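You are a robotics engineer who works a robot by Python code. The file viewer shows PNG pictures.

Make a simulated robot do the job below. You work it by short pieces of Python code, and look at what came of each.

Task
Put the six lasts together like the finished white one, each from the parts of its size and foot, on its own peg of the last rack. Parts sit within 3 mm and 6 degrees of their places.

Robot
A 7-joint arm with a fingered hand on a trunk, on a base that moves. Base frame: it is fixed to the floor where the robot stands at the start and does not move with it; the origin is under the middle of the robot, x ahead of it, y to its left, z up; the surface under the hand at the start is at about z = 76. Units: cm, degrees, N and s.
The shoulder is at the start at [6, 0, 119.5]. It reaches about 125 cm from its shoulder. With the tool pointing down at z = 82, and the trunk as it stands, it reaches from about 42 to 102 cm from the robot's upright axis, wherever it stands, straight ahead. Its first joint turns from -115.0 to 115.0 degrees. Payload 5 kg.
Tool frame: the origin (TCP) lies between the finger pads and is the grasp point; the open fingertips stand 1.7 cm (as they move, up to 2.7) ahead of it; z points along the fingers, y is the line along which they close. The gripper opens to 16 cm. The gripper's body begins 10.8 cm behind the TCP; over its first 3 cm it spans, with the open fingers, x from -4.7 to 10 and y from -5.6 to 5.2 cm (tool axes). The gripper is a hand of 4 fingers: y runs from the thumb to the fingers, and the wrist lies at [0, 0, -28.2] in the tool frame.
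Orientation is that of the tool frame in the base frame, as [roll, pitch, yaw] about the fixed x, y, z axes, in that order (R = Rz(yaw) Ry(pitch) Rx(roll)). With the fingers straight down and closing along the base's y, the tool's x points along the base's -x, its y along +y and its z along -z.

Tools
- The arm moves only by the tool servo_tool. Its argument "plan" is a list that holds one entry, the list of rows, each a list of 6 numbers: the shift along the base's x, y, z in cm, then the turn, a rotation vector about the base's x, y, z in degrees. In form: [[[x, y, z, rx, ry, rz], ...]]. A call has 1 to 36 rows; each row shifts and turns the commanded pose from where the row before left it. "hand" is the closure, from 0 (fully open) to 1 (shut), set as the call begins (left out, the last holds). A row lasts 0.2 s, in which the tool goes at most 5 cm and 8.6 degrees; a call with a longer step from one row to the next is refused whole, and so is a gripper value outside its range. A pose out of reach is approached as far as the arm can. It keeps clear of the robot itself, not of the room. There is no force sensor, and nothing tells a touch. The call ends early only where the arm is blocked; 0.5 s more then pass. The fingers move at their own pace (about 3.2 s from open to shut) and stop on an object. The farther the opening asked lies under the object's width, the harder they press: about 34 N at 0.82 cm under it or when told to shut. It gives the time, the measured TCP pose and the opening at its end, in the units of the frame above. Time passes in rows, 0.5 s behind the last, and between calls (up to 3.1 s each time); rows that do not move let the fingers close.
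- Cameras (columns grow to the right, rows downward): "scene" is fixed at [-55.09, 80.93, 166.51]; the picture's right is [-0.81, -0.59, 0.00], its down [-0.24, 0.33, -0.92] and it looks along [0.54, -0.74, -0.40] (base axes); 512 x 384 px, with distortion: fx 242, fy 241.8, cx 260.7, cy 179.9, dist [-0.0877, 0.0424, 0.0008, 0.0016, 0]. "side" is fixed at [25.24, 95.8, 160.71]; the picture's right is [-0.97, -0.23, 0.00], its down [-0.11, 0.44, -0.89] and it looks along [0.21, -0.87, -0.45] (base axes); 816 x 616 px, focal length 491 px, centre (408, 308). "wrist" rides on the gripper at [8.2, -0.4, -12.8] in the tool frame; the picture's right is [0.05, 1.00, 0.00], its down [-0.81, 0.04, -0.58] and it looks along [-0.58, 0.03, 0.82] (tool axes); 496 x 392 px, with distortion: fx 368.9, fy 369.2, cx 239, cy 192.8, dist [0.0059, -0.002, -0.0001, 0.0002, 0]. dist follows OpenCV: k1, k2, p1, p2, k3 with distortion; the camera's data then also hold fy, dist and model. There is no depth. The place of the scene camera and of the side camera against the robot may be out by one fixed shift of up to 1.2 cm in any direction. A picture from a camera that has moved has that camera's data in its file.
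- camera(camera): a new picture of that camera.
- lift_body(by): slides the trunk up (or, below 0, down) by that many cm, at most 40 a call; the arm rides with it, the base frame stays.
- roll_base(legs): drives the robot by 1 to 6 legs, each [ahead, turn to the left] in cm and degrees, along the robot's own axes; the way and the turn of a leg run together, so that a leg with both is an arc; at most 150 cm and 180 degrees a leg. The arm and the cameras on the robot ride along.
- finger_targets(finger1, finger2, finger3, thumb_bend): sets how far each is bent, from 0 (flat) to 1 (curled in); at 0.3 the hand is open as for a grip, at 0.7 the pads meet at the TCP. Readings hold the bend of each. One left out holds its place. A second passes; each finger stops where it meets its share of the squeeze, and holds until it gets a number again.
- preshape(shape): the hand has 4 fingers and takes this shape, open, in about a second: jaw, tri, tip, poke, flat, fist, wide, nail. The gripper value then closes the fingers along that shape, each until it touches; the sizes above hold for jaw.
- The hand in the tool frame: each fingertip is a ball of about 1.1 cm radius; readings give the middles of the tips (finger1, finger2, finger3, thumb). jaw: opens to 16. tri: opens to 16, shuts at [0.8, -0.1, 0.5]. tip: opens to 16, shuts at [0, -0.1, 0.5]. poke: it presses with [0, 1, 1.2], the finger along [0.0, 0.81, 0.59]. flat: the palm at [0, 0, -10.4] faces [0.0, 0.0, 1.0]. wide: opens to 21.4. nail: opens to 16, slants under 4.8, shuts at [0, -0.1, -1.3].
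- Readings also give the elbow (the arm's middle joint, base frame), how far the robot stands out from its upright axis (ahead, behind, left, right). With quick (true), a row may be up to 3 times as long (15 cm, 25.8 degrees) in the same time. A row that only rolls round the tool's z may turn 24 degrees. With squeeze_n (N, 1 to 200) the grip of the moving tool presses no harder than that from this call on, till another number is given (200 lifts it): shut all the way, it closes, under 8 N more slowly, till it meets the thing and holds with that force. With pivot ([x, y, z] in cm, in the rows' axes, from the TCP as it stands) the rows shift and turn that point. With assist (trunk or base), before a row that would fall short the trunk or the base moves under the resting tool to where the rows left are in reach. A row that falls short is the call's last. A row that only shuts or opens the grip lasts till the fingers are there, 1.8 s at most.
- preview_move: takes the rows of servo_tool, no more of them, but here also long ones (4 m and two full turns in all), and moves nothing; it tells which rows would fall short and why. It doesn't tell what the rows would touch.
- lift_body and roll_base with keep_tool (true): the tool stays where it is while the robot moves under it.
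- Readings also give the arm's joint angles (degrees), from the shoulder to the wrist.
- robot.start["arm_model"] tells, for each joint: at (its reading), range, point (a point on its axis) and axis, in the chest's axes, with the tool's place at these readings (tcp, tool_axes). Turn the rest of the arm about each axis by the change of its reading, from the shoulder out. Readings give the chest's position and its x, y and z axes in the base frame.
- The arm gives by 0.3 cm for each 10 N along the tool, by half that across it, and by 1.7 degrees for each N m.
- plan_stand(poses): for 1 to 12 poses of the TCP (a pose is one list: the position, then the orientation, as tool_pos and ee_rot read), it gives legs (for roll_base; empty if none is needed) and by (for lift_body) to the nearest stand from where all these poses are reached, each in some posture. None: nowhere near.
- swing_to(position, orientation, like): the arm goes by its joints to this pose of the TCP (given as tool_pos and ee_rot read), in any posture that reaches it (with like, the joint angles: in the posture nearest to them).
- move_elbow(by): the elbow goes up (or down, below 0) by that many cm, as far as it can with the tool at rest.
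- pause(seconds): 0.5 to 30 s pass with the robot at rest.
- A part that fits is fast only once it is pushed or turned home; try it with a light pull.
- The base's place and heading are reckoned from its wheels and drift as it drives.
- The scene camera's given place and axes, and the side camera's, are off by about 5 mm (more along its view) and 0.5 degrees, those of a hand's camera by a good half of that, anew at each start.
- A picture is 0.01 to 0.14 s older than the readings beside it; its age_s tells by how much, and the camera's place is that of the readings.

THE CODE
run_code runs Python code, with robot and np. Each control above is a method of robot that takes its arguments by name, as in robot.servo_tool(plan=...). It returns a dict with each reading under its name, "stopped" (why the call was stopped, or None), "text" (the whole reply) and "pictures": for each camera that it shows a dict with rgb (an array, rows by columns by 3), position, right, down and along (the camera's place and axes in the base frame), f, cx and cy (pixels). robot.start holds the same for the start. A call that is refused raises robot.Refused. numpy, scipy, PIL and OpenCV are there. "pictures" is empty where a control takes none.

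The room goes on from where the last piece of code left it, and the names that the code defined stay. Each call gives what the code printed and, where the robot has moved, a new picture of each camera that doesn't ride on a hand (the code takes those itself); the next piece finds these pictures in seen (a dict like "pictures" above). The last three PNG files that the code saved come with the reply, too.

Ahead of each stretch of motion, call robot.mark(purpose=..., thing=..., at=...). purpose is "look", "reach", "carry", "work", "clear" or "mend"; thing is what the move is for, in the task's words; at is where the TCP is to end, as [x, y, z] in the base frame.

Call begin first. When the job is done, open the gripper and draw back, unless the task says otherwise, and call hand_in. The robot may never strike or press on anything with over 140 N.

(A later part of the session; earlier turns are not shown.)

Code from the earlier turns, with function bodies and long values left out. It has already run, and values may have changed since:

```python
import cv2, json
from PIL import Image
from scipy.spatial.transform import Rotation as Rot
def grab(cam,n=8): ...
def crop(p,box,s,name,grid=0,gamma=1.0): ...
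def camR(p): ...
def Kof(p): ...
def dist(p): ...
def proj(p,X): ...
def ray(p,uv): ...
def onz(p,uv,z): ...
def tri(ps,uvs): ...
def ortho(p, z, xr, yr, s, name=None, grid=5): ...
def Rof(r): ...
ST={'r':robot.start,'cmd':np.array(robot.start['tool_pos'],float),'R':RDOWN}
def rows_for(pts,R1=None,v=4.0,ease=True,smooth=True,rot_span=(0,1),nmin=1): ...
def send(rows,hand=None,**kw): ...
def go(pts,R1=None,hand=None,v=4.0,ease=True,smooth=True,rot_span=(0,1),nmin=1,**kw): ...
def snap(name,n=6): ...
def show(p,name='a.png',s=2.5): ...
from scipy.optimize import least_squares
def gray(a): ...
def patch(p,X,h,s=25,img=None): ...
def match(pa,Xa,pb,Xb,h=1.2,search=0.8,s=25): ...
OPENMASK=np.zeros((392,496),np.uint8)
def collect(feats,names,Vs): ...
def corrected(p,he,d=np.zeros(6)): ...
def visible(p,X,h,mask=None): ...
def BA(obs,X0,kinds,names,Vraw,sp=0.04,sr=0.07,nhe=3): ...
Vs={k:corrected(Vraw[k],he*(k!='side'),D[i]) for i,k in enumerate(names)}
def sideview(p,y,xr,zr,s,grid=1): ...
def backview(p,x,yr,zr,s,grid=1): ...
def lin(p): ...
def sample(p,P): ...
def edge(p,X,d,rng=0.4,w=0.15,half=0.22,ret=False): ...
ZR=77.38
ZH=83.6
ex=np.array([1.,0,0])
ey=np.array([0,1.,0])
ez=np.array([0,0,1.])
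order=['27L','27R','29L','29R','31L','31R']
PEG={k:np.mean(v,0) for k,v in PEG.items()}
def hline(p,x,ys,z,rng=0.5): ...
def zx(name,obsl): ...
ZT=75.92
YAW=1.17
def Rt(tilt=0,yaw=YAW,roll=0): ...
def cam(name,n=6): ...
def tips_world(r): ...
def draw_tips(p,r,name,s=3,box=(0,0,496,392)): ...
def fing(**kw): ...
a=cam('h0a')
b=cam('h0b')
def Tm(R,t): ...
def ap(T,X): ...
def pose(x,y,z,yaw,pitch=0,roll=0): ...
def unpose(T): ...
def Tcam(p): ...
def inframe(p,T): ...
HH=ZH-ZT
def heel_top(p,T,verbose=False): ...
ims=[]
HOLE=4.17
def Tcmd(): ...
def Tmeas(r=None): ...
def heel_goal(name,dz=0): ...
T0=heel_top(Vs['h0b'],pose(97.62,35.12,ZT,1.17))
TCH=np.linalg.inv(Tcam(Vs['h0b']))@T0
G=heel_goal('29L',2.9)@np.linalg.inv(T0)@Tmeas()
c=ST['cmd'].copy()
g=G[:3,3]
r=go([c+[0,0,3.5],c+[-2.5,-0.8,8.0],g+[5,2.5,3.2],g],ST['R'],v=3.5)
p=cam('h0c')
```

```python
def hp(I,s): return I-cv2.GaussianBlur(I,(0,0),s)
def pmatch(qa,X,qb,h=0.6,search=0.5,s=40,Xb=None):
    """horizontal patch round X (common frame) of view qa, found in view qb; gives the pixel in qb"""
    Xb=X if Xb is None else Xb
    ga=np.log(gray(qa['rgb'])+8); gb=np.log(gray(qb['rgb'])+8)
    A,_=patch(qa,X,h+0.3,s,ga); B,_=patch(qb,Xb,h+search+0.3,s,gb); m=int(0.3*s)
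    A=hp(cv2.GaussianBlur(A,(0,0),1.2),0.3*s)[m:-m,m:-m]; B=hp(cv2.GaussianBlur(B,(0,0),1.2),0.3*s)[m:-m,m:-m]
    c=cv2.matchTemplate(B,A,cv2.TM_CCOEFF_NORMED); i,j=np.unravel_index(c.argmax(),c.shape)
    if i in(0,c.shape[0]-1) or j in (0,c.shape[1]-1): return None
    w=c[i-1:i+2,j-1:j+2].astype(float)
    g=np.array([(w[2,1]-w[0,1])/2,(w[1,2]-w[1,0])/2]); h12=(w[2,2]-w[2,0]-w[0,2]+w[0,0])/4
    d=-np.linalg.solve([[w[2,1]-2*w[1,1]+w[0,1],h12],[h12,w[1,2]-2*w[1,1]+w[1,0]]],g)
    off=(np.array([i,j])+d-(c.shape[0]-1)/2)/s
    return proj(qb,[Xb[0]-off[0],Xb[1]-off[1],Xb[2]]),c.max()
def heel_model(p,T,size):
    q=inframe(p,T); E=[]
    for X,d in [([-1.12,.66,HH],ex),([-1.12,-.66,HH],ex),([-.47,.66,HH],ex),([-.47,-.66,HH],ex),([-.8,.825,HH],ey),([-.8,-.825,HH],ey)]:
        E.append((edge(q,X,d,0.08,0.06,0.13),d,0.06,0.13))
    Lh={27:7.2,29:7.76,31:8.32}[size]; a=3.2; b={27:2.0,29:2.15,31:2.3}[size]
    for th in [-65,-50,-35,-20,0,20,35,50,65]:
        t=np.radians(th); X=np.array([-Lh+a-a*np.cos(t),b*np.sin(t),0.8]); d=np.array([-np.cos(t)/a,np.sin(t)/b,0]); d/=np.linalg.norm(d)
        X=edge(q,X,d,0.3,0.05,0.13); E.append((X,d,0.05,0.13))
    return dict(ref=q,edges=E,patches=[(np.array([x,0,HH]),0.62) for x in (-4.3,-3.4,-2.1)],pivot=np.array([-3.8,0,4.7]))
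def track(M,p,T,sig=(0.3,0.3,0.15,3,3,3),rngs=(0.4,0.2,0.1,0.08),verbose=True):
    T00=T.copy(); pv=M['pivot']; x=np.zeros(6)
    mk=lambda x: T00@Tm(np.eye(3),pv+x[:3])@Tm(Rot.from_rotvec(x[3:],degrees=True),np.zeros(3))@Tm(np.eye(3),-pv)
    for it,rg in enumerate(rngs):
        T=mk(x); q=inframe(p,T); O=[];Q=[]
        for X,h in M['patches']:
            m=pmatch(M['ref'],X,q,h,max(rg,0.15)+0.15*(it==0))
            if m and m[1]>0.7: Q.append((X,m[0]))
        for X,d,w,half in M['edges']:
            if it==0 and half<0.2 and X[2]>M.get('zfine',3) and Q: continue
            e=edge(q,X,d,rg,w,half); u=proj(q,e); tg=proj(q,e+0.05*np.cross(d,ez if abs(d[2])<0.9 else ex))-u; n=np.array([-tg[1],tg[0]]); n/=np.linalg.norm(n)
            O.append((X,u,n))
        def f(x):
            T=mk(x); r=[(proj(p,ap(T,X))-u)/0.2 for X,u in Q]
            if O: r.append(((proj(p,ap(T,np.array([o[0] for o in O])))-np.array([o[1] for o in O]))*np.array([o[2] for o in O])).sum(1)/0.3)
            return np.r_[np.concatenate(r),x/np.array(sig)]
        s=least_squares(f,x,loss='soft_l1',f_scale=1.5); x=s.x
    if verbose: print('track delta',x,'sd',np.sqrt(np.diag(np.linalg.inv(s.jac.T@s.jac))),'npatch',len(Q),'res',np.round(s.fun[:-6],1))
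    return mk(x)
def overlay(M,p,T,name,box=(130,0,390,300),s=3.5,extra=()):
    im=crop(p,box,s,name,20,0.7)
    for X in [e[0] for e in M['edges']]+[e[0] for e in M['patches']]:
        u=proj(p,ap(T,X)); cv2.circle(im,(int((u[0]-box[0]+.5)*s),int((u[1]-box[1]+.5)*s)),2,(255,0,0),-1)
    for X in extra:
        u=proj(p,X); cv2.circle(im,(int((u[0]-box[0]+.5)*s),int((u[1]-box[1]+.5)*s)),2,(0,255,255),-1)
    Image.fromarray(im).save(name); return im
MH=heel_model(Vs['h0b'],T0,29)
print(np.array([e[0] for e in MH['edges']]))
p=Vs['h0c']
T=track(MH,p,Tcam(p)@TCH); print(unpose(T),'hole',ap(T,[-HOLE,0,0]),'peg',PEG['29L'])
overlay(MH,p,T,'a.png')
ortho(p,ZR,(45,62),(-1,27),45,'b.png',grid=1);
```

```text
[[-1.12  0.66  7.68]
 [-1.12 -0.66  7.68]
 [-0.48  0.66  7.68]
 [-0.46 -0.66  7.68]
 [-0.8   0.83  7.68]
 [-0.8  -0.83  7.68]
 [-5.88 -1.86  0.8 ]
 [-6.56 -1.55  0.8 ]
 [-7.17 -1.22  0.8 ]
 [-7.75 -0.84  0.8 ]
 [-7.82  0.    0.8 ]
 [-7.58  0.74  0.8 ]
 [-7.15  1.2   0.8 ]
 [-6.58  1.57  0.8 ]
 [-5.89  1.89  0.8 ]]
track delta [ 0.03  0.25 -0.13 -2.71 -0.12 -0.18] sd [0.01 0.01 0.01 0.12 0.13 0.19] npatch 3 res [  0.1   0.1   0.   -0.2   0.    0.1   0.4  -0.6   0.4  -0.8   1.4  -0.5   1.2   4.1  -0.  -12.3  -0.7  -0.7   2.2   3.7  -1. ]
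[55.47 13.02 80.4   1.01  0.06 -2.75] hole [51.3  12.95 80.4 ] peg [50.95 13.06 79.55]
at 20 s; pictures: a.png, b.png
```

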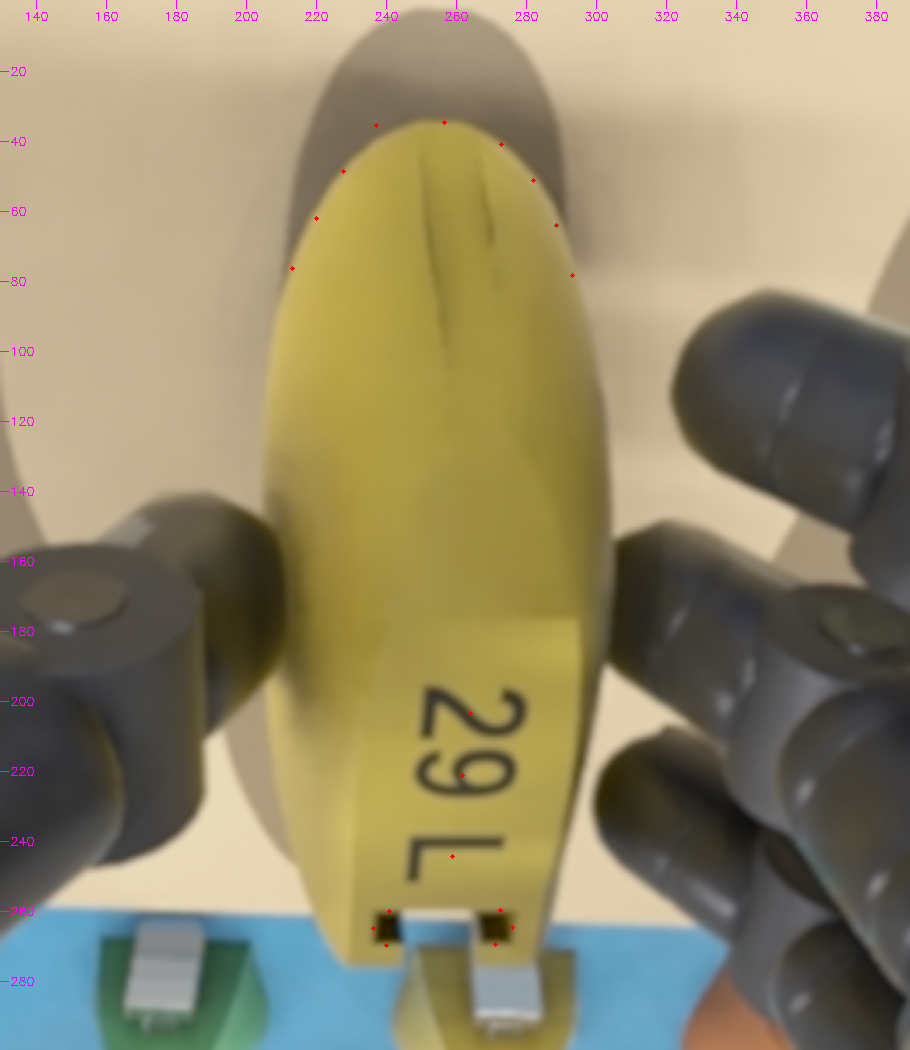

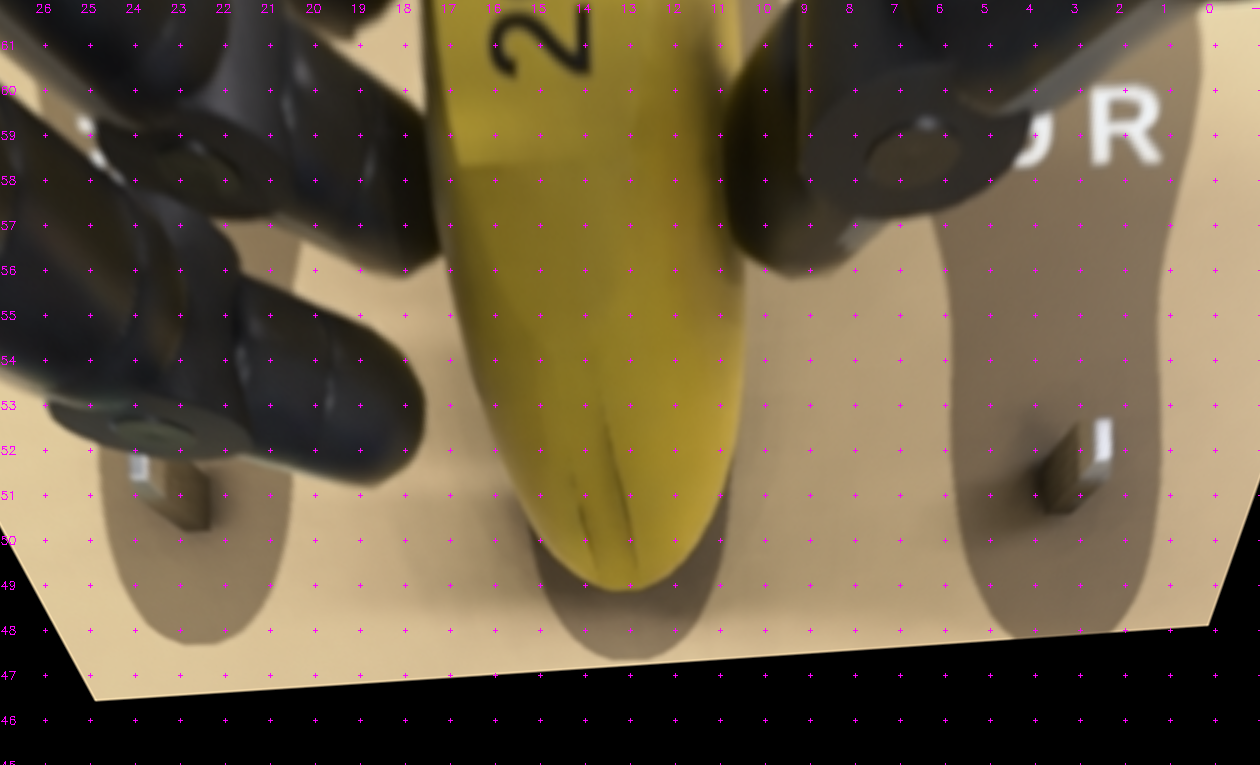

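```python
def footT(n): return pose(PEG[n][0],PEG[n][1],ZR,YAW)
def foot_outline(n,views):
    pts=[]
    for k in views:
        q=inframe(Vs[k],footT(n)); q['mask']=OPENMASK
        s=40; xs=np.arange(-5,17.5,1/s); ys=np.arange(-4.6,4.6,1/s); Y,X=np.meshgrid(ys,xs)
        P=np.stack([X,Y,0*X],-1); uv=proj(q,P)
        ok=(uv[...,0]>3)&(uv[...,0]<492)&(uv[...,1]>3)&(uv[...,1]<388); ok[ok]=OPENMASK[uv[ok][:,1].astype(int),uv[ok][:,0].astype(int)]==0
        I=np.log(sample(q,P)[...,0]+1e-3); gx,gy=np.gradient(cv2.GaussianBlur(I,(0,0),2)); m=np.hypot(gx,gy)*ok
        sz=int(n[:2]); r0=-{27:3.05,29:3.61,31:4.17}[sz]; hw={27:2.1,29:2.28,31:2.46}[sz]
        C=[]
        for th in range(-80,81,10):
            t=np.radians(th); a=3.3; X0=np.array([r0+a-a*np.cos(t)**0.85,hw*np.sin(t),0]); d=np.array([-np.cos(t)/a,np.sin(t)/hw,0]); C.append((X0,d/np.linalg.norm(d),0.45))
        for x in np.arange(1,12.1,1.0):
            for sg in(-1,1):
                i=int((x+5)*s); row=m[i]*(sg*ys>1.7)*(sg*gy[i]>0)*(np.abs(ys)<(2.8 if x<5.5 else 4.5))
                if 6.5<x<9.5: row=row*(np.abs(ys)>2.65)
                C.append((np.array([x,ys[row.argmax()],0]),sg*ey,0.1))
        pts.append([(edge(q,X0,d,rg,0.05,0.2),d) if visible(q,X0,0.35) else None for X0,d,rg in C])
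    out=[]
    for j in range(len(pts[0])):
        g=[p[j] for p in pts if p[j] is not None]
        out.append((np.mean([a[0] for a in g],0),g[0][1]) if g else None)
    return out
FO={n:foot_outline(n,v) for n,v in zip(order,[['p3'],['p2','p3'],['p2','p3'],['p1','p2'],['p1','p2'],['p1']])}
mir=lambda e:(e[0]*[1,-1,1],e[1]*[1,-1,1])
for a,b in [('29R','29L'),('31R','31L')]:
    for j in range(17):
        if FO[a][j] is None and FO[b][16-j] is not None: FO[a][j]=mir(FO[b][16-j])
RACKE=[(ap(footT(n),e[0]),footT(n)[:3,:3]@e[1],n) for n in order for e in FO[n] if e is not None]
RACKE+=[(np.array([edge(Vs[k],[67.7+(37-y)*0.02,y,ZR],ex,0.6) for k in ks]).mean(0),-ex,'edge') for ks,ys in [(['p3'],np.arange(22,37,2.)),(['p3','p2'],np.arange(10,22,2.)),(['p1','p2'],np.arange(-8,10,2.)),(['p1'],np.arange(-19,-8,2.))] for y in ys]
def loc(p,verbose=True,name=None):
    x=np.zeros(6); lin(p)
    for rg in (0.25,0.1):
        q=corrected(p,np.zeros(3),x); O=[]
        for X,d,n in RACKE:
            uv=proj(q,np.array([X+0.5*d,X-0.5*d]))
            if uv.min()<2 or uv[:,0].max()>493 or uv[:,1].max()>389: continue
            e=edge(q,X,d,rg,0.05,0.18); c=sample(q,np.array([e+0.28*d,e-0.28*d,e+0.45*d,e-0.45*d]))
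            o,i=c[0],c[1]; tan=lambda c: 1.2<c[0]/(c[1]+1e-4)<1.7 and 1.4<c[1]/(c[2]+1e-4)<2.3
            if n=='edge': good=tan(o) and i[2]>1.5*i[0] and tan(c[2]) and c[3][2]>1.5*c[3][0]
            else: good=all(tan(k) for k in c) and 1.9<o[0]/i[0]<3.2 and 1.8<c[2][0]/c[3][0]<3.6
            if not good: continue
            u=proj(q,e); tg=proj(q,e+0.05*np.cross(d,ez))-u; nn=np.array([-tg[1],tg[0]]); O.append((X,u,nn/np.linalg.norm(nn)))
        if len(O)<6: print('loc: few',len(O)); return p
        XX,UU,NN=[np.array([o[k] for o in O]) for k in range(3)]
        s=least_squares(lambda x:np.r_[((proj(corrected(p,np.zeros(3),x),XX)-UU)*NN).sum(1)/0.35,x[:3]/0.08,x[3:]/0.12],x,loss='soft_l1'); x=s.x
    if verbose: print('loc',len(O),x,'rms px %.2f'%(np.sqrt(np.mean(s.fun[:-6]**2))*0.35))
    q=corrected(p,np.zeros(3),x)
    if name:
        im=crop(q,(0,0,496,392),2.5,name)
        for u in proj(q,XX): cv2.circle(im,(int((u[0]+.5)*2.5),int((u[1]+.5)*2.5)),2,(255,0,0),-1)
        Image.fromarray(im).save(name)
    return q
MH['edges']=[e for i,e in enumerate(MH['edges']) if i not in (9,10)]
p=loc(Vs['h0c'],name='a.png')
T=track(MH,p,Tcam(p)@TCH); print(unpose(T),'hole',ap(T,[-HOLE,0,0]),'peg',PEG['29L'])
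q=inframe(p,T); print('rear',edge(q,[-7.76,0,0.8],ex,0.2,0.05,0.13))
for n in order: print(n,np.array([e[0][:2] for e in FO[n][17:] if e is not None])[:,1])
```

```text
loc 52 [ 0.02 -0.01 -0.12  0.06 -0.05  0.01] rms px 0.09
track delta [ 0.    0.24 -0.11 -2.76 -0.03 -0.14] sd [0.02 0.01 0.02 0.13 0.14 0.19] npatch 3 res [ 0.   0.   0.  -0.2  0.1  0.1  0.5 -0.7  0.5 -0.8  1.2 -0.5  0.1  2.6 -1.6 -1.8  1.4  3.4 -2.8]
[55.47 13.02 80.3   1.06  0.09 -2.75] hole [51.3  12.94 80.31] peg [50.95 13.06 79.55]
rear [-7.79  0.    0.8 ]
27L [-2.16  2.18 -2.15  2.18 -2.14  2.16 -2.15  2.17 -2.27  2.29 -2.5   2.52 -2.8   2.79 -3.1   3.02 -3.34  3.16 -3.45  3.11 -3.38  2.85 -3.17  2.41]
27R [-2.13  2.2  -2.16  2.19 -2.11  2.17 -2.12  2.18 -2.25  2.29 -2.47  2.52 -2.76  2.82 -2.99  3.11 -3.12 -0.62 -3.09  3.46 -2.85  2.86 -2.41  3.22]
29L [-2.33  2.35 -2.3   2.35 -2.27  2.32 -2.31  2.34 -2.43  2.47 -2.67  2.7  -2.97  2.97 -3.29  3.2  -3.52  3.37 -3.65  3.36 -3.62  3.15 -3.48  2.78]
29R [-2.32  2.36 -2.32  2.33 -2.29  2.3  -2.31  2.33 -2.45  2.45 -2.69  2.68 -2.95  2.97 -3.19  3.28 -3.35  3.53 -3.36  3.65 -3.16  3.63 -2.79  3.48]
31L [-2.48  2.51 -2.49  2.48 -2.46  2.44 -2.5   2.49 -2.63  2.63 -2.87  2.86 -3.16  3.13 -3.47  3.37 -3.74  3.54 -2.84  3.57 -3.2   3.44 -2.74  3.1 ]
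31R [-2.5   2.52 -2.48  2.5  -2.45  2.46 -2.48  2.5  -2.62  2.62 -2.87  2.89 -3.15  3.15 -3.41  3.44 -3.56  3.72 -3.61  3.85 -3.48  3.86 -3.13  3.72]
at 20 s; pictures: a.png
```

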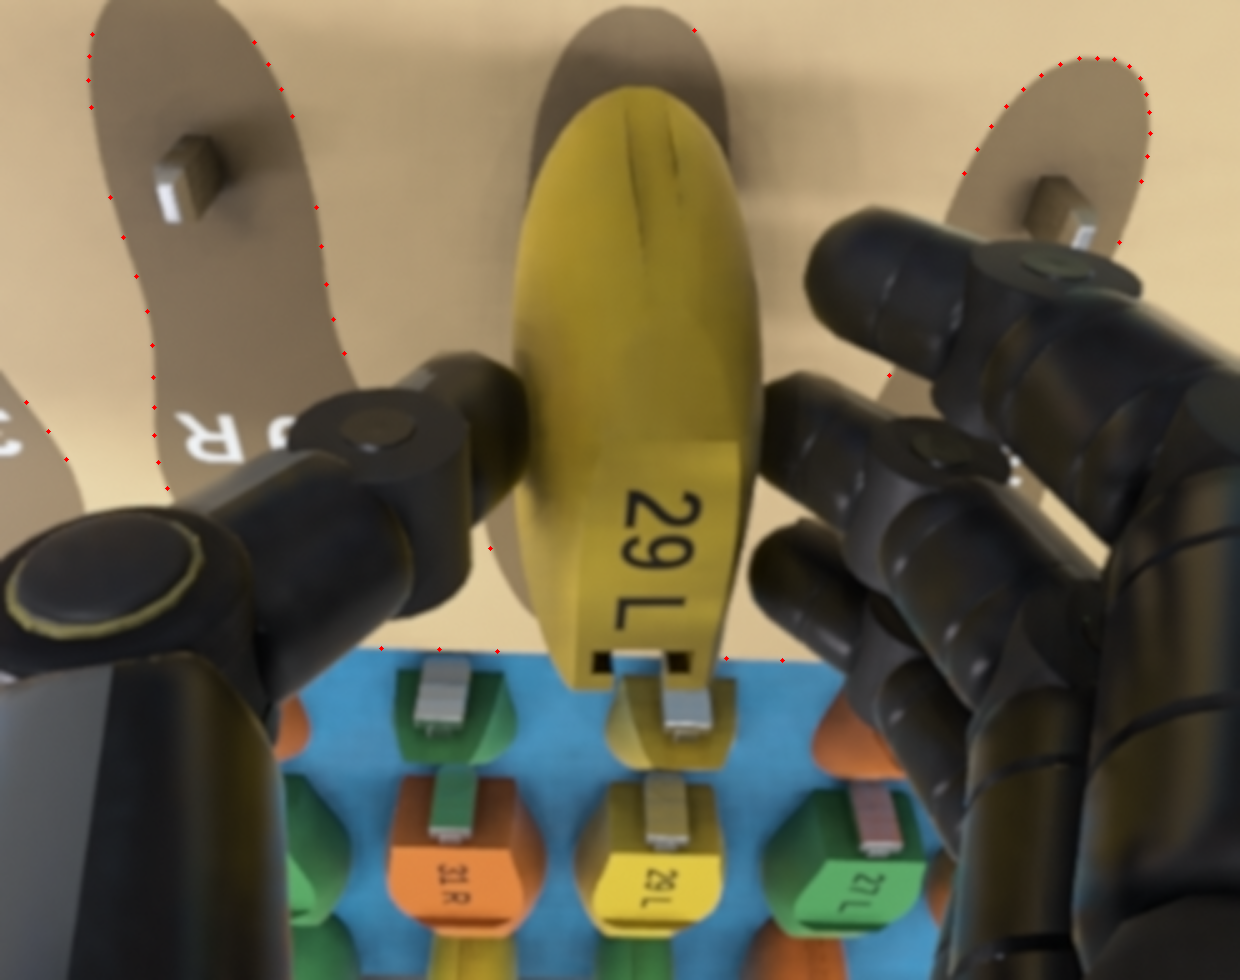

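```python
def move_part(Tnow,Tgoal,v=1.0,nmin=2,gain=1.0,**kw):
    G=Tgoal@np.linalg.inv(Tnow)@Tcmd()
    return go([G[:3,3]],Rot.from_matrix(G[:3,:3]),v=v,nmin=nmin,**kw)
def held(M,name,rack=True,verbose=False):
    global TCH
    p=cam(name); p=loc(p) if rack else p; Vs[name]=p
    T=track(M,p,Tcam(p)@TCH,verbose=verbose); old=TCH; TCH=np.linalg.inv(Tcam(p))@T
    d=np.linalg.inv(old)@TCH
    print('part',unpose(T),'in-hand change',ap(d,M['pivot'])-M['pivot'],unpose(d)[3:])
    return p,T
TCH=np.linalg.inv(Tcam(p))@T
r=move_part(T,heel_goal('29L',2.4))
p,T=held(MH,'h0d'); print('hole-peg',ap(T,[-HOLE,0,0])-PEG['29L'],r['fingertips'])
overlay(MH,p,T,'a.png');
```

```text
t 21.1 pos [51.37, 12.51, 85.06] err [ 0.16 -0.1  -0.09] rerr [0.03 0.19 0.22] w 5.46 bend [0.55, 0.57, 0.55, 0.67]  
loc 51 [-0.03 -0.13 -0.14 -0.01  0.01  0.01] rms px 0.08
part [55.08 13.22 79.72  1.57  0.11 -0.31] in-hand change [ 0.01 -0.01 -0.01] [-0.   -0.05 -0.14]
hole-peg [-0.04  0.05  0.18] [[3.02, 4.13, 0.64], [0.06, 3.54, 0.88], [-2.98, 4.12, 0.6], [-0.01, -2.21, 0.59]]
at 21 s; pictures: scene, side, a.png
```

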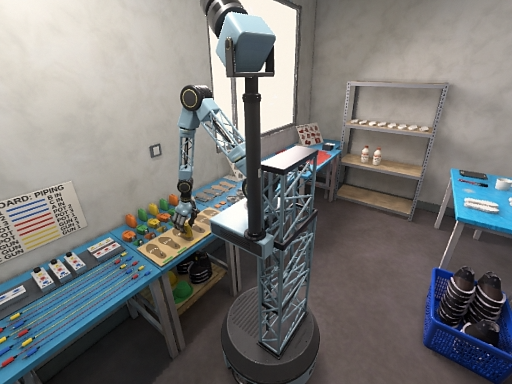

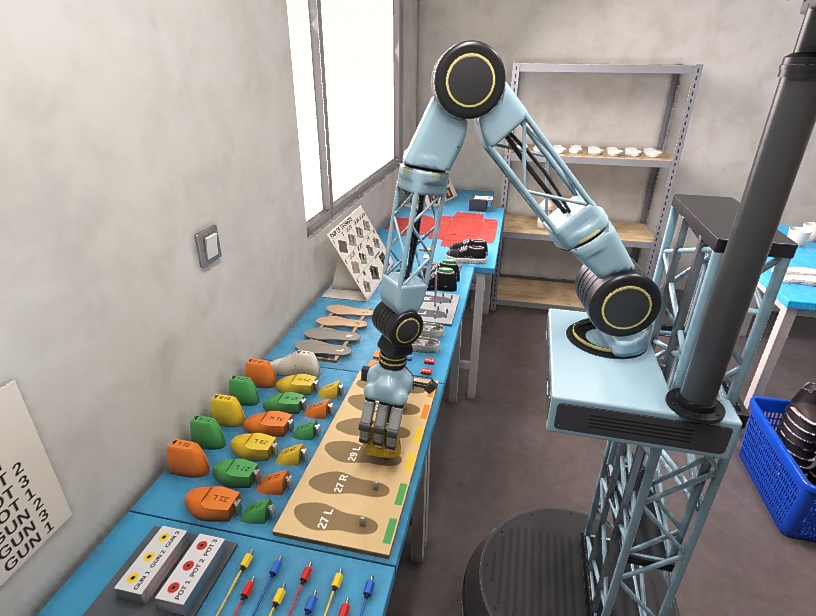

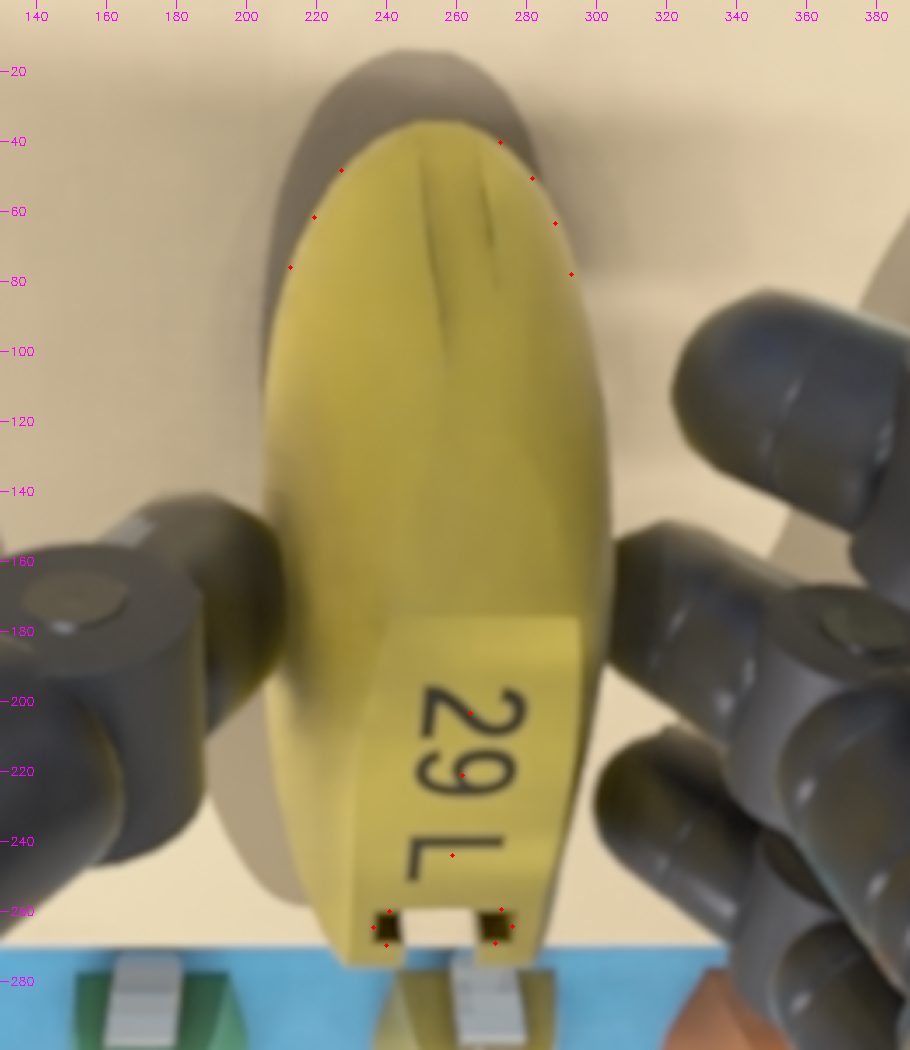

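```python
r=move_part(T,heel_goal('29L',1.35),v=0.3)
p,T=held(MH,'h0e'); print('hole-peg',ap(T,[-HOLE,0,0])-PEG['29L'],r['fingertips'])
```

```text
t 22.6 pos [51.55, 12.43, 84.27] err [ 0.31 -0.09  0.12] rerr [-0.07 -0.    0.13] w 5.46 bend [0.55, 0.57, 0.55, 0.67]  
loc 48 [-0.01 -0.06 -0.14 -0.01  0.05  0.04] rms px 0.08
part [54.89 13.16 78.62  1.16  3.58  0.18] in-hand change [-0.03  0.01  0.05] [0.12 3.75 0.23]
hole-peg [-0.22  0.01 -0.67] [[3.02, 4.13, 0.64], [0.06, 3.54, 0.88], [-2.98, 4.12, 0.6], [-0.01, -2.21, 0.59]]
at 23 s; pictures: scene, side
```

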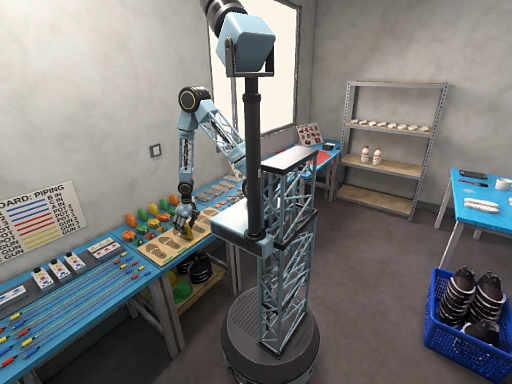

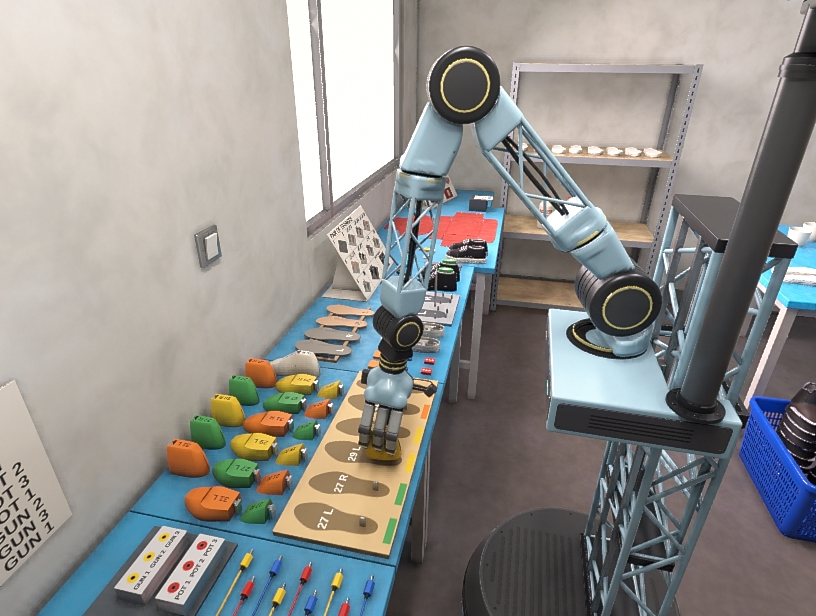

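```python
HOLE=3.93
def move_pivot(M,Tnow,Tgoal,v=0.4,nmin=2,**kw):
    d=ap(Tgoal,M['pivot'])-ap(Tnow,M['pivot']); print('shift',d)
    return go([ST['cmd']+d],v=v,nmin=nmin,**kw)
d=ap(heel_goal('29L',0.5),MH['pivot'])-ap(T,MH['pivot']); print(d)
r=send([[d[0]*0.6,d[1]*0.6,-0.05,0,0,0],[d[0]*0.4,d[1]*0.4,-0.2,0,0,0]]+[[0,0,(d[2]+0.25)/3,0,0,0]]*3)
p,T=held(MH,'h0f'); print('hole-peg',ap(T,[-HOLE,0,0])-PEG['29L'],r['fingertips'])
overlay(MH,p,T,'a.png');
```

```text
[-0.31 -0.01 -0.97]
t 24.0 pos [51.04, 12.54, 83.03] err [ 0.11  0.03 -0.15] rerr [-0.07 -0.1   0.03] w 5.46 bend [0.55, 0.57, 0.55, 0.67]  
loc 45 [ 0.   -0.09  0.15  0.14  0.05  0.03] rms px 0.18
part [54.85 13.17 77.72  1.09  0.02  0.32] in-hand change [ 0.03  0.01 -0.05] [-0.02 -3.53  0.03]
hole-peg [-0.03  0.04 -1.83] [[3.02, 4.13, 0.64], [0.06, 3.54, 0.88], [-2.98, 4.12, 0.6], [-0.01, -2.21, 0.59]]
at 24 s; pictures: scene, side, a.png
```

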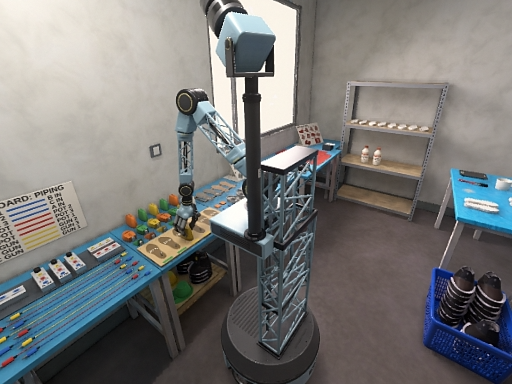

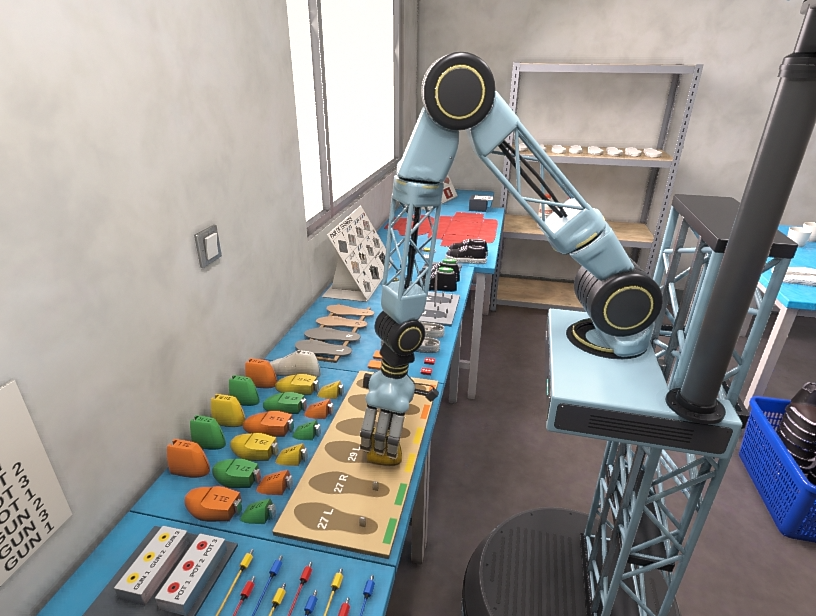

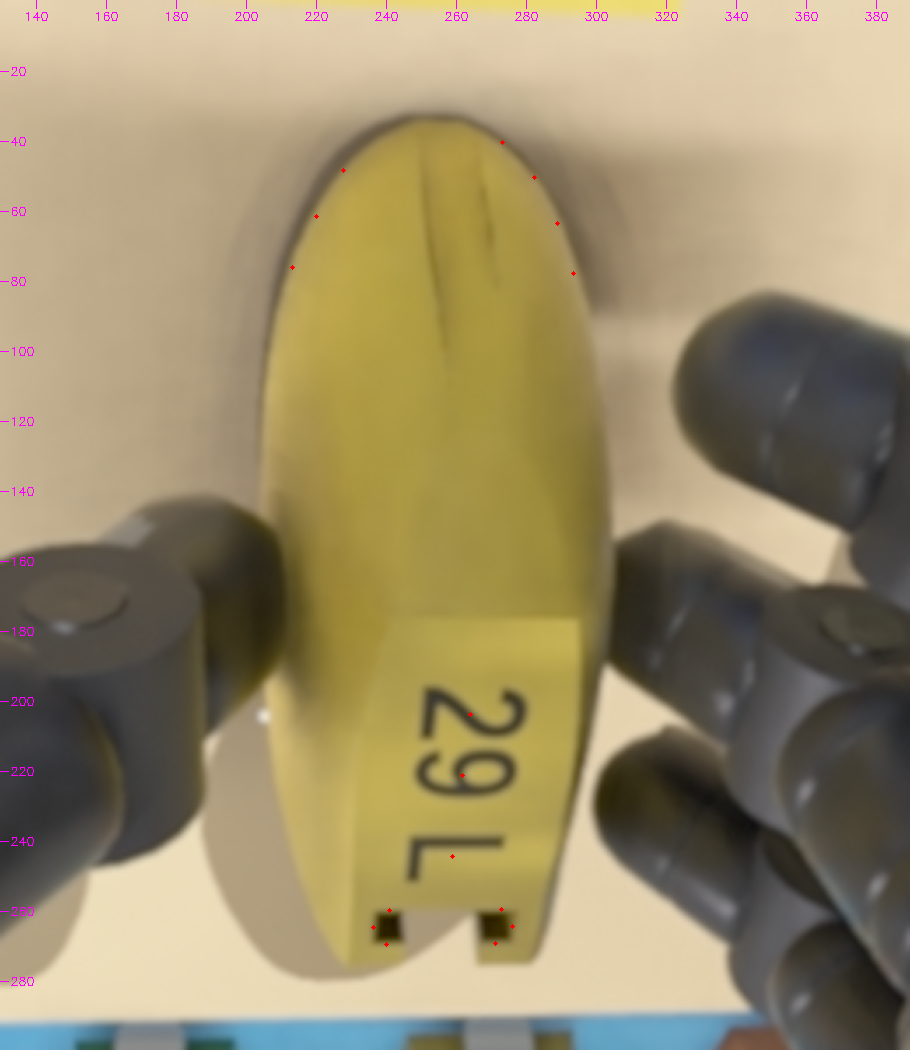

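```python
robot.mark(purpose='work',thing='heel 29 L',at=[float(ST['cmd'][0]),float(ST['cmd'][1]),float(ST['cmd'][2]-0.6)])
r=send([[0,0,-0.3,0,0,0],[0,0,-0.2,0,0,0],[0,0,-0.15,0,0,0]])
p,T=held(MH,'h0g'); print('hole-peg',ap(T,[-HOLE,0,0])-PEG['29L'],r['fingertips'])
```

```text
t 24.8 pos [50.99, 12.5, 82.78] err [ 0.06 -0.01  0.25] rerr [-0.07 -0.1   0.13] w 5.45 bend [0.55, 0.57, 0.55, 0.67]  
loc 45 [ 0.1  -0.06 -0.1   0.09  0.05  0.03] rms px 0.16
part [54.78 13.19 77.33  1.15  0.22  0.24] in-hand change [-0.03  0.    0.08] [ 0.04  0.27 -0.06]
hole-peg [-0.1   0.05 -2.21] [[3.02, 4.13, 0.64], [0.06, 3.54, 0.88], [-2.98, 4.12, 0.6], [-0.01, -2.21, 0.59]]
at 25 s; pictures: scene, side
```

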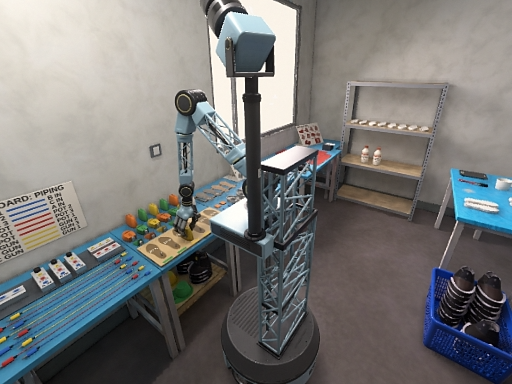

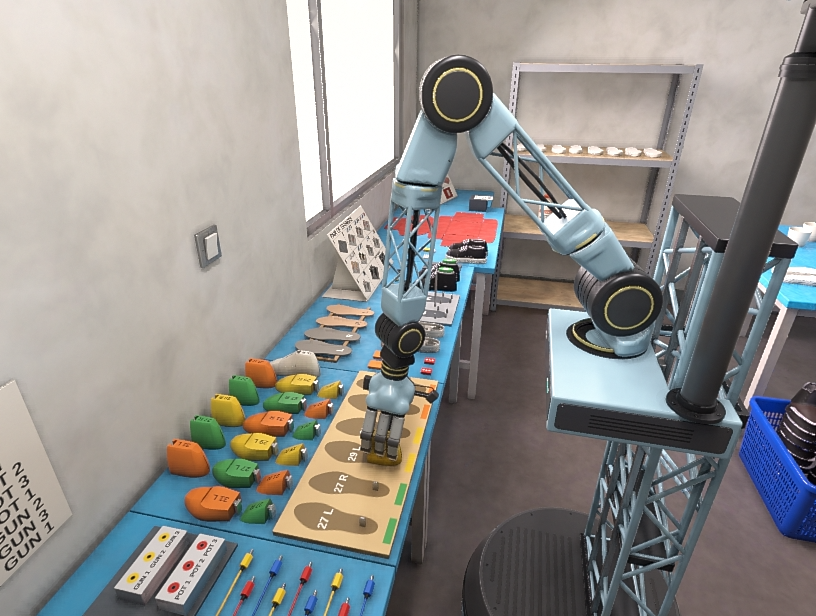

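```python
r=send([[0,0,0.3,0,0,0],[0,0,0.25,0,0,0]])
p,T=held(MH,'h0h'); print('hole-peg',ap(T,[-HOLE,0,0])-PEG['29L'],r['fingertips'])
```

```text
t 25.6 pos [51.1, 12.44, 82.98] err [ 0.17 -0.07 -0.1 ] rerr [-0.17 -0.1   0.12] w 5.45 bend [0.55, 0.57, 0.55, 0.67]  
loc 47 [ 0.07 -0.1  -0.19  0.01  0.1   0.06] rms px 0.18
part [54.8  13.09 77.6   1.12 -0.18  0.27] in-hand change [-0.01  0.   -0.06] [-0.01 -0.43  0.09]
hole-peg [-0.08 -0.05 -1.96] [[3.02, 4.13, 0.64], [0.06, 3.54, 0.88], [-2.98, 4.12, 0.6], [-0.01, -2.21, 0.59]]
at 26 s; pictures: scene, side
```

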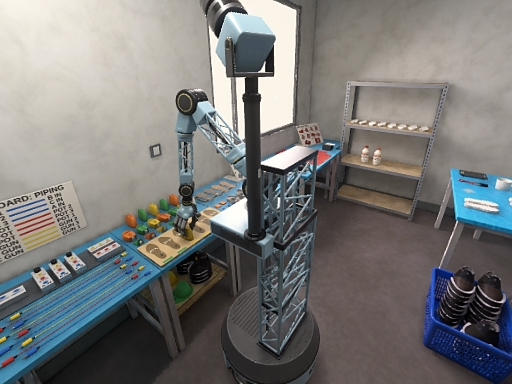

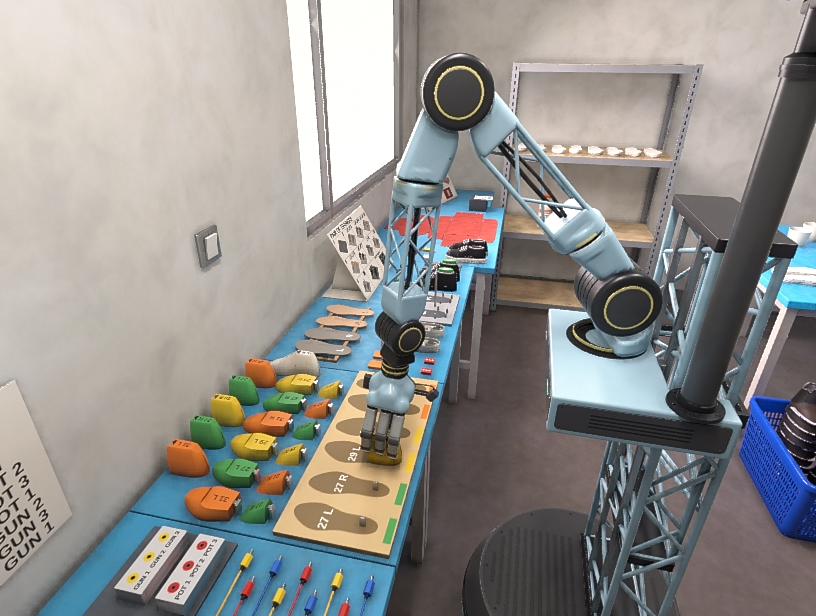

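```python
r=send([[0,0,-0.4,0,0,0],[0,0,-0.35,0,0,0],[0,0,-0.3,0,0,0],[0,0,-0.15,0,0,0]])
p,T=held(MH,'h0i'); print('hole-peg',ap(T,[-HOLE,0,0])-PEG['29L'],r['fingertips'])
d=np.linalg.inv(Tcam(Vs['h0h']))@Tcam(p); print(d[:3,3])
```

```text
t 26.7 pos [51.2, 12.38, 82.43] err [ 0.27 -0.13  0.55] rerr [ 0.23 -0.2   0.07] w 5.45 bend [0.55, 0.57, 0.55, 0.67]  
loc 44 [ 0.08 -0.   -0.1   0.05  0.08  0.04] rms px 0.18
part [54.77 13.19 77.33  1.12  0.27  0.18] in-hand change [-0.01  0.02  0.31] [-0.    0.6  -0.31]
hole-peg [-0.11  0.05 -2.2 ] [[3.02, 4.13, 0.64], [-0.02, 3.59, 0.85], [-2.98, 4.12, 0.6], [-0.01, -2.21, 0.59]]
[ 0.01 -0.4   0.43]
at 27 s; pictures: scene, side
```

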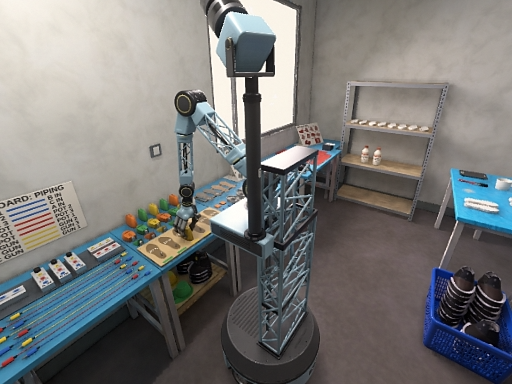

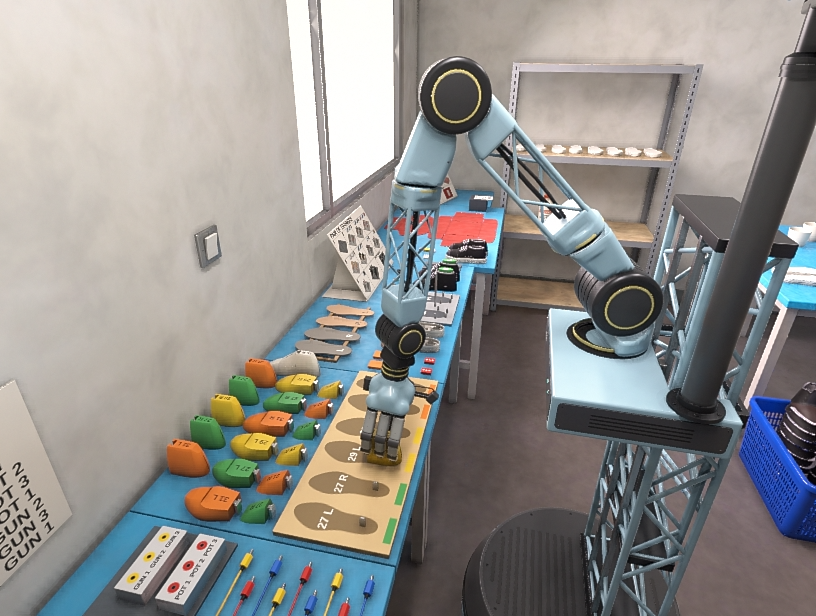

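```python
r=send([[0,0,0.4,0,0,0],[0,0,0.35,0,0,0],[0,0,0.25,0,0,0]])
p,T=held(MH,'h0j'); print('hole-peg',ap(T,[-HOLE,0,0])-PEG['29L'],r['fingertips'])
```

```text
t 27.7 pos [51.0, 12.42, 82.81] err [ 0.07 -0.09 -0.07] rerr [ 0.03 -0.1   0.04] w 5.5 bend [0.55, 0.57, 0.55, 0.67]  
loc 47 [ 0.08 -0.08 -0.07  0.13 -0.06  0.03] rms px 0.19
part [54.85 13.14 77.67  1.11 -0.27 -0.48] in-hand change [ 0.07 -0.01 -0.19] [-0.   -0.68 -0.44]
hole-peg [-0.03  0.   -1.89] [[3.02, 4.13, 0.64], [-0.02, 3.59, 0.85], [-2.98, 4.12, 0.6], [-0.01, -2.21, 0.59]]
at 28 s; pictures: scene, side
```

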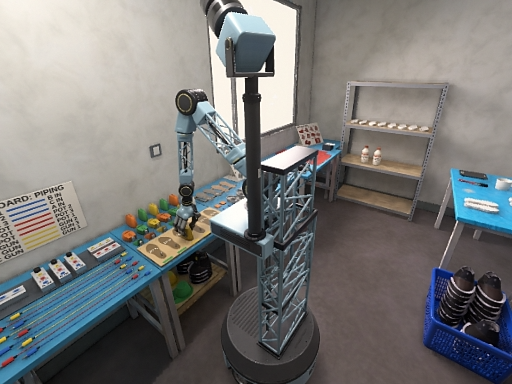

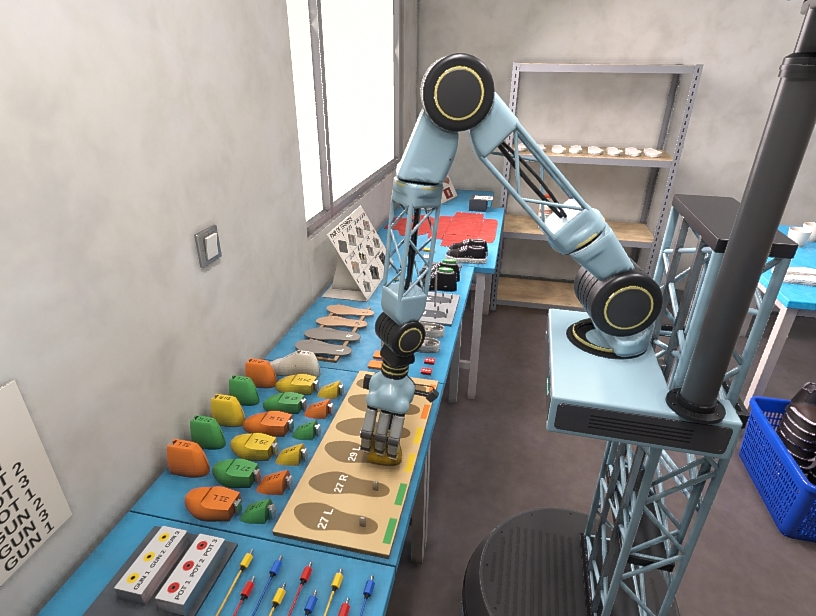

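```python
HEELS={'31L':(97.9,26.03),'27R':(98.25,17.25),'29R':(98.35,8.55),'27L':(98.6,-0.15),'31R':(98.65,-8.8)}
def L3(v): return [round(float(a),2) for a in v]
def release(thing,hand,hold=1):
    c=ST['cmd']; robot.mark(purpose='clear',thing=thing,at=L3(c))
    return send([[0]*6]*hold,hand=hand)
def reach_heel(n):
    x,y=HEELS[n]; g=np.array([x-4.05,y+0.02,81.1]); c=ST['cmd'].copy()
    robot.mark(purpose='reach',thing='heel %s %s'%(n[:2],n[2]),at=L3(g))
    r=go([c+[0.3,0,3.5],c+[4,0,6.3],g+[-6,0,7],g+[-0.3,0,4],g],Rt(6),v=3.8,rot_span=(0.15,0.8))
    a=cam('a'+n); T=heel_top(a,pose(x-0.15,y,ZT,YAW)); print('heel',unpose(T),'in tool',ap(np.linalg.inv(Tmeas()),ap(T,[-3.9,0,4.7])))
    return a,T
r=send([[0,0,-0.25,0,0,0],[0,0,-0.15,0,0,0]])
release('heel 29 L',0.6)
cam('rel29L')
a,Ta=reach_heel('31L')
Image.fromarray(np.hstack([crop(Vs['rel29L'],(110,0,370,392),2.6,'a.png',20,0.7),crop(a,(110,0,370,392),2.6,'a.png',20,0.7)])).save('a.png')
```

```text
t 28.4 pos [51.12, 12.49, 82.57] err [ 0.19 -0.02  0.09] rerr [ 0.03 -0.1   0.04] w 5.5 bend [0.55, 0.57, 0.55, 0.67]  
t 30.1 pos [51.1, 12.5, 82.52] err [ 0.17 -0.01  0.04] rerr [ 0.03 -0.1   0.14] w 7.24 bend [0.48, 0.54, 0.48, 0.54]  
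t 34.4 pos [94.01, 26.07, 81.12] err [0.16 0.02 0.02] rerr [ 0.3   0.01 -0.24] w 6.42 bend [0.54, 0.54, 0.54, 0.54]  
heel [97.9  26.03 75.92  1.17  0.    0.  ] in tool [ 0.06 -0.12  0.5 ]
at 34 s; pictures: scene, side, a.png
```

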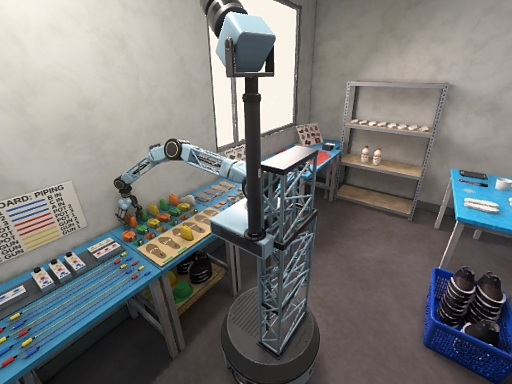

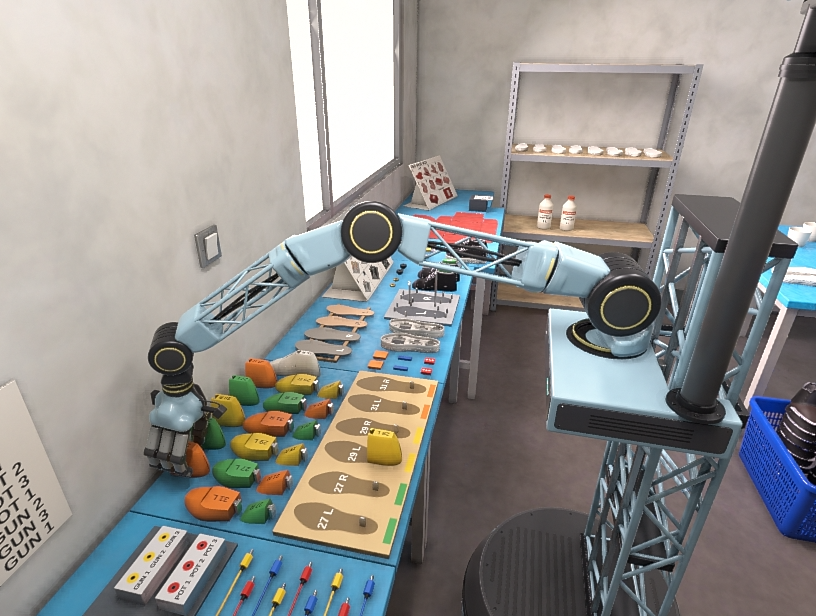

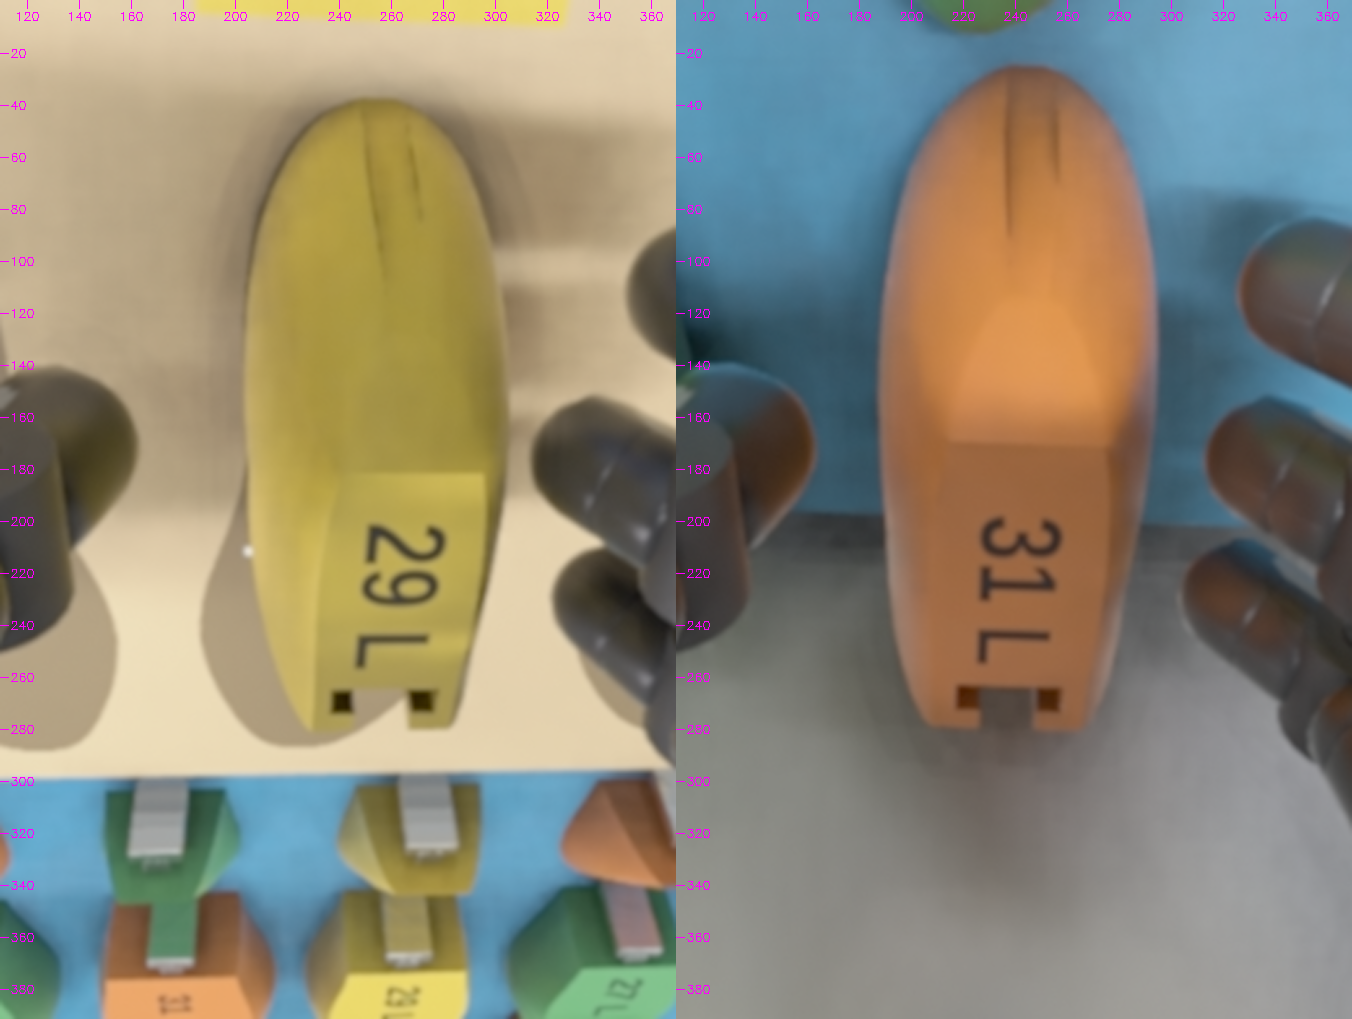

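```python
def pinch_heel(n,a,Ta,tb):
    global TCH,MH
    MH=heel_model(a,Ta,int(n[:2]))
    E=np.array([e[0] for e in MH['edges'][6:]]); print('rear outline',E[:,0],E[:,1])
    TCH=np.linalg.inv(Tcam(a))@Ta
    fing(finger2=0.72,thumb_bend=tb)
    return held(MH,'b'+n,rack=False)
p,T=pinch_heel('31L',a,Ta,0.63)
overlay(MH,p,T,'a.png');
```

```text
rear outline [-6.44 -7.11 -7.72 -8.13 -8.34 -8.11 -7.69 -7.12 -6.43] [-1.98 -1.65 -1.3  -0.79  0.    0.78  1.27  1.67  1.96]
t 35.6 pos [93.92, 25.99, 81.33] rot [179.7, 6.1, -179.1] w 6.1 bend [0.54, 0.58, 0.54, 0.63] tips [[3.07, 4.33, 0.63], [-0.06, 3.39, 0.84], [-2.96, 4.31, 0.71], [-0.02, -2.7, 0.4]] 
part [97.92 26.22 75.99  1.19 -0.14 -1.59] in-hand change [ 0.01  0.3  -0.02] [ 0.07  0.01 -1.65]
at 36 s; pictures: scene, side, a.png
```

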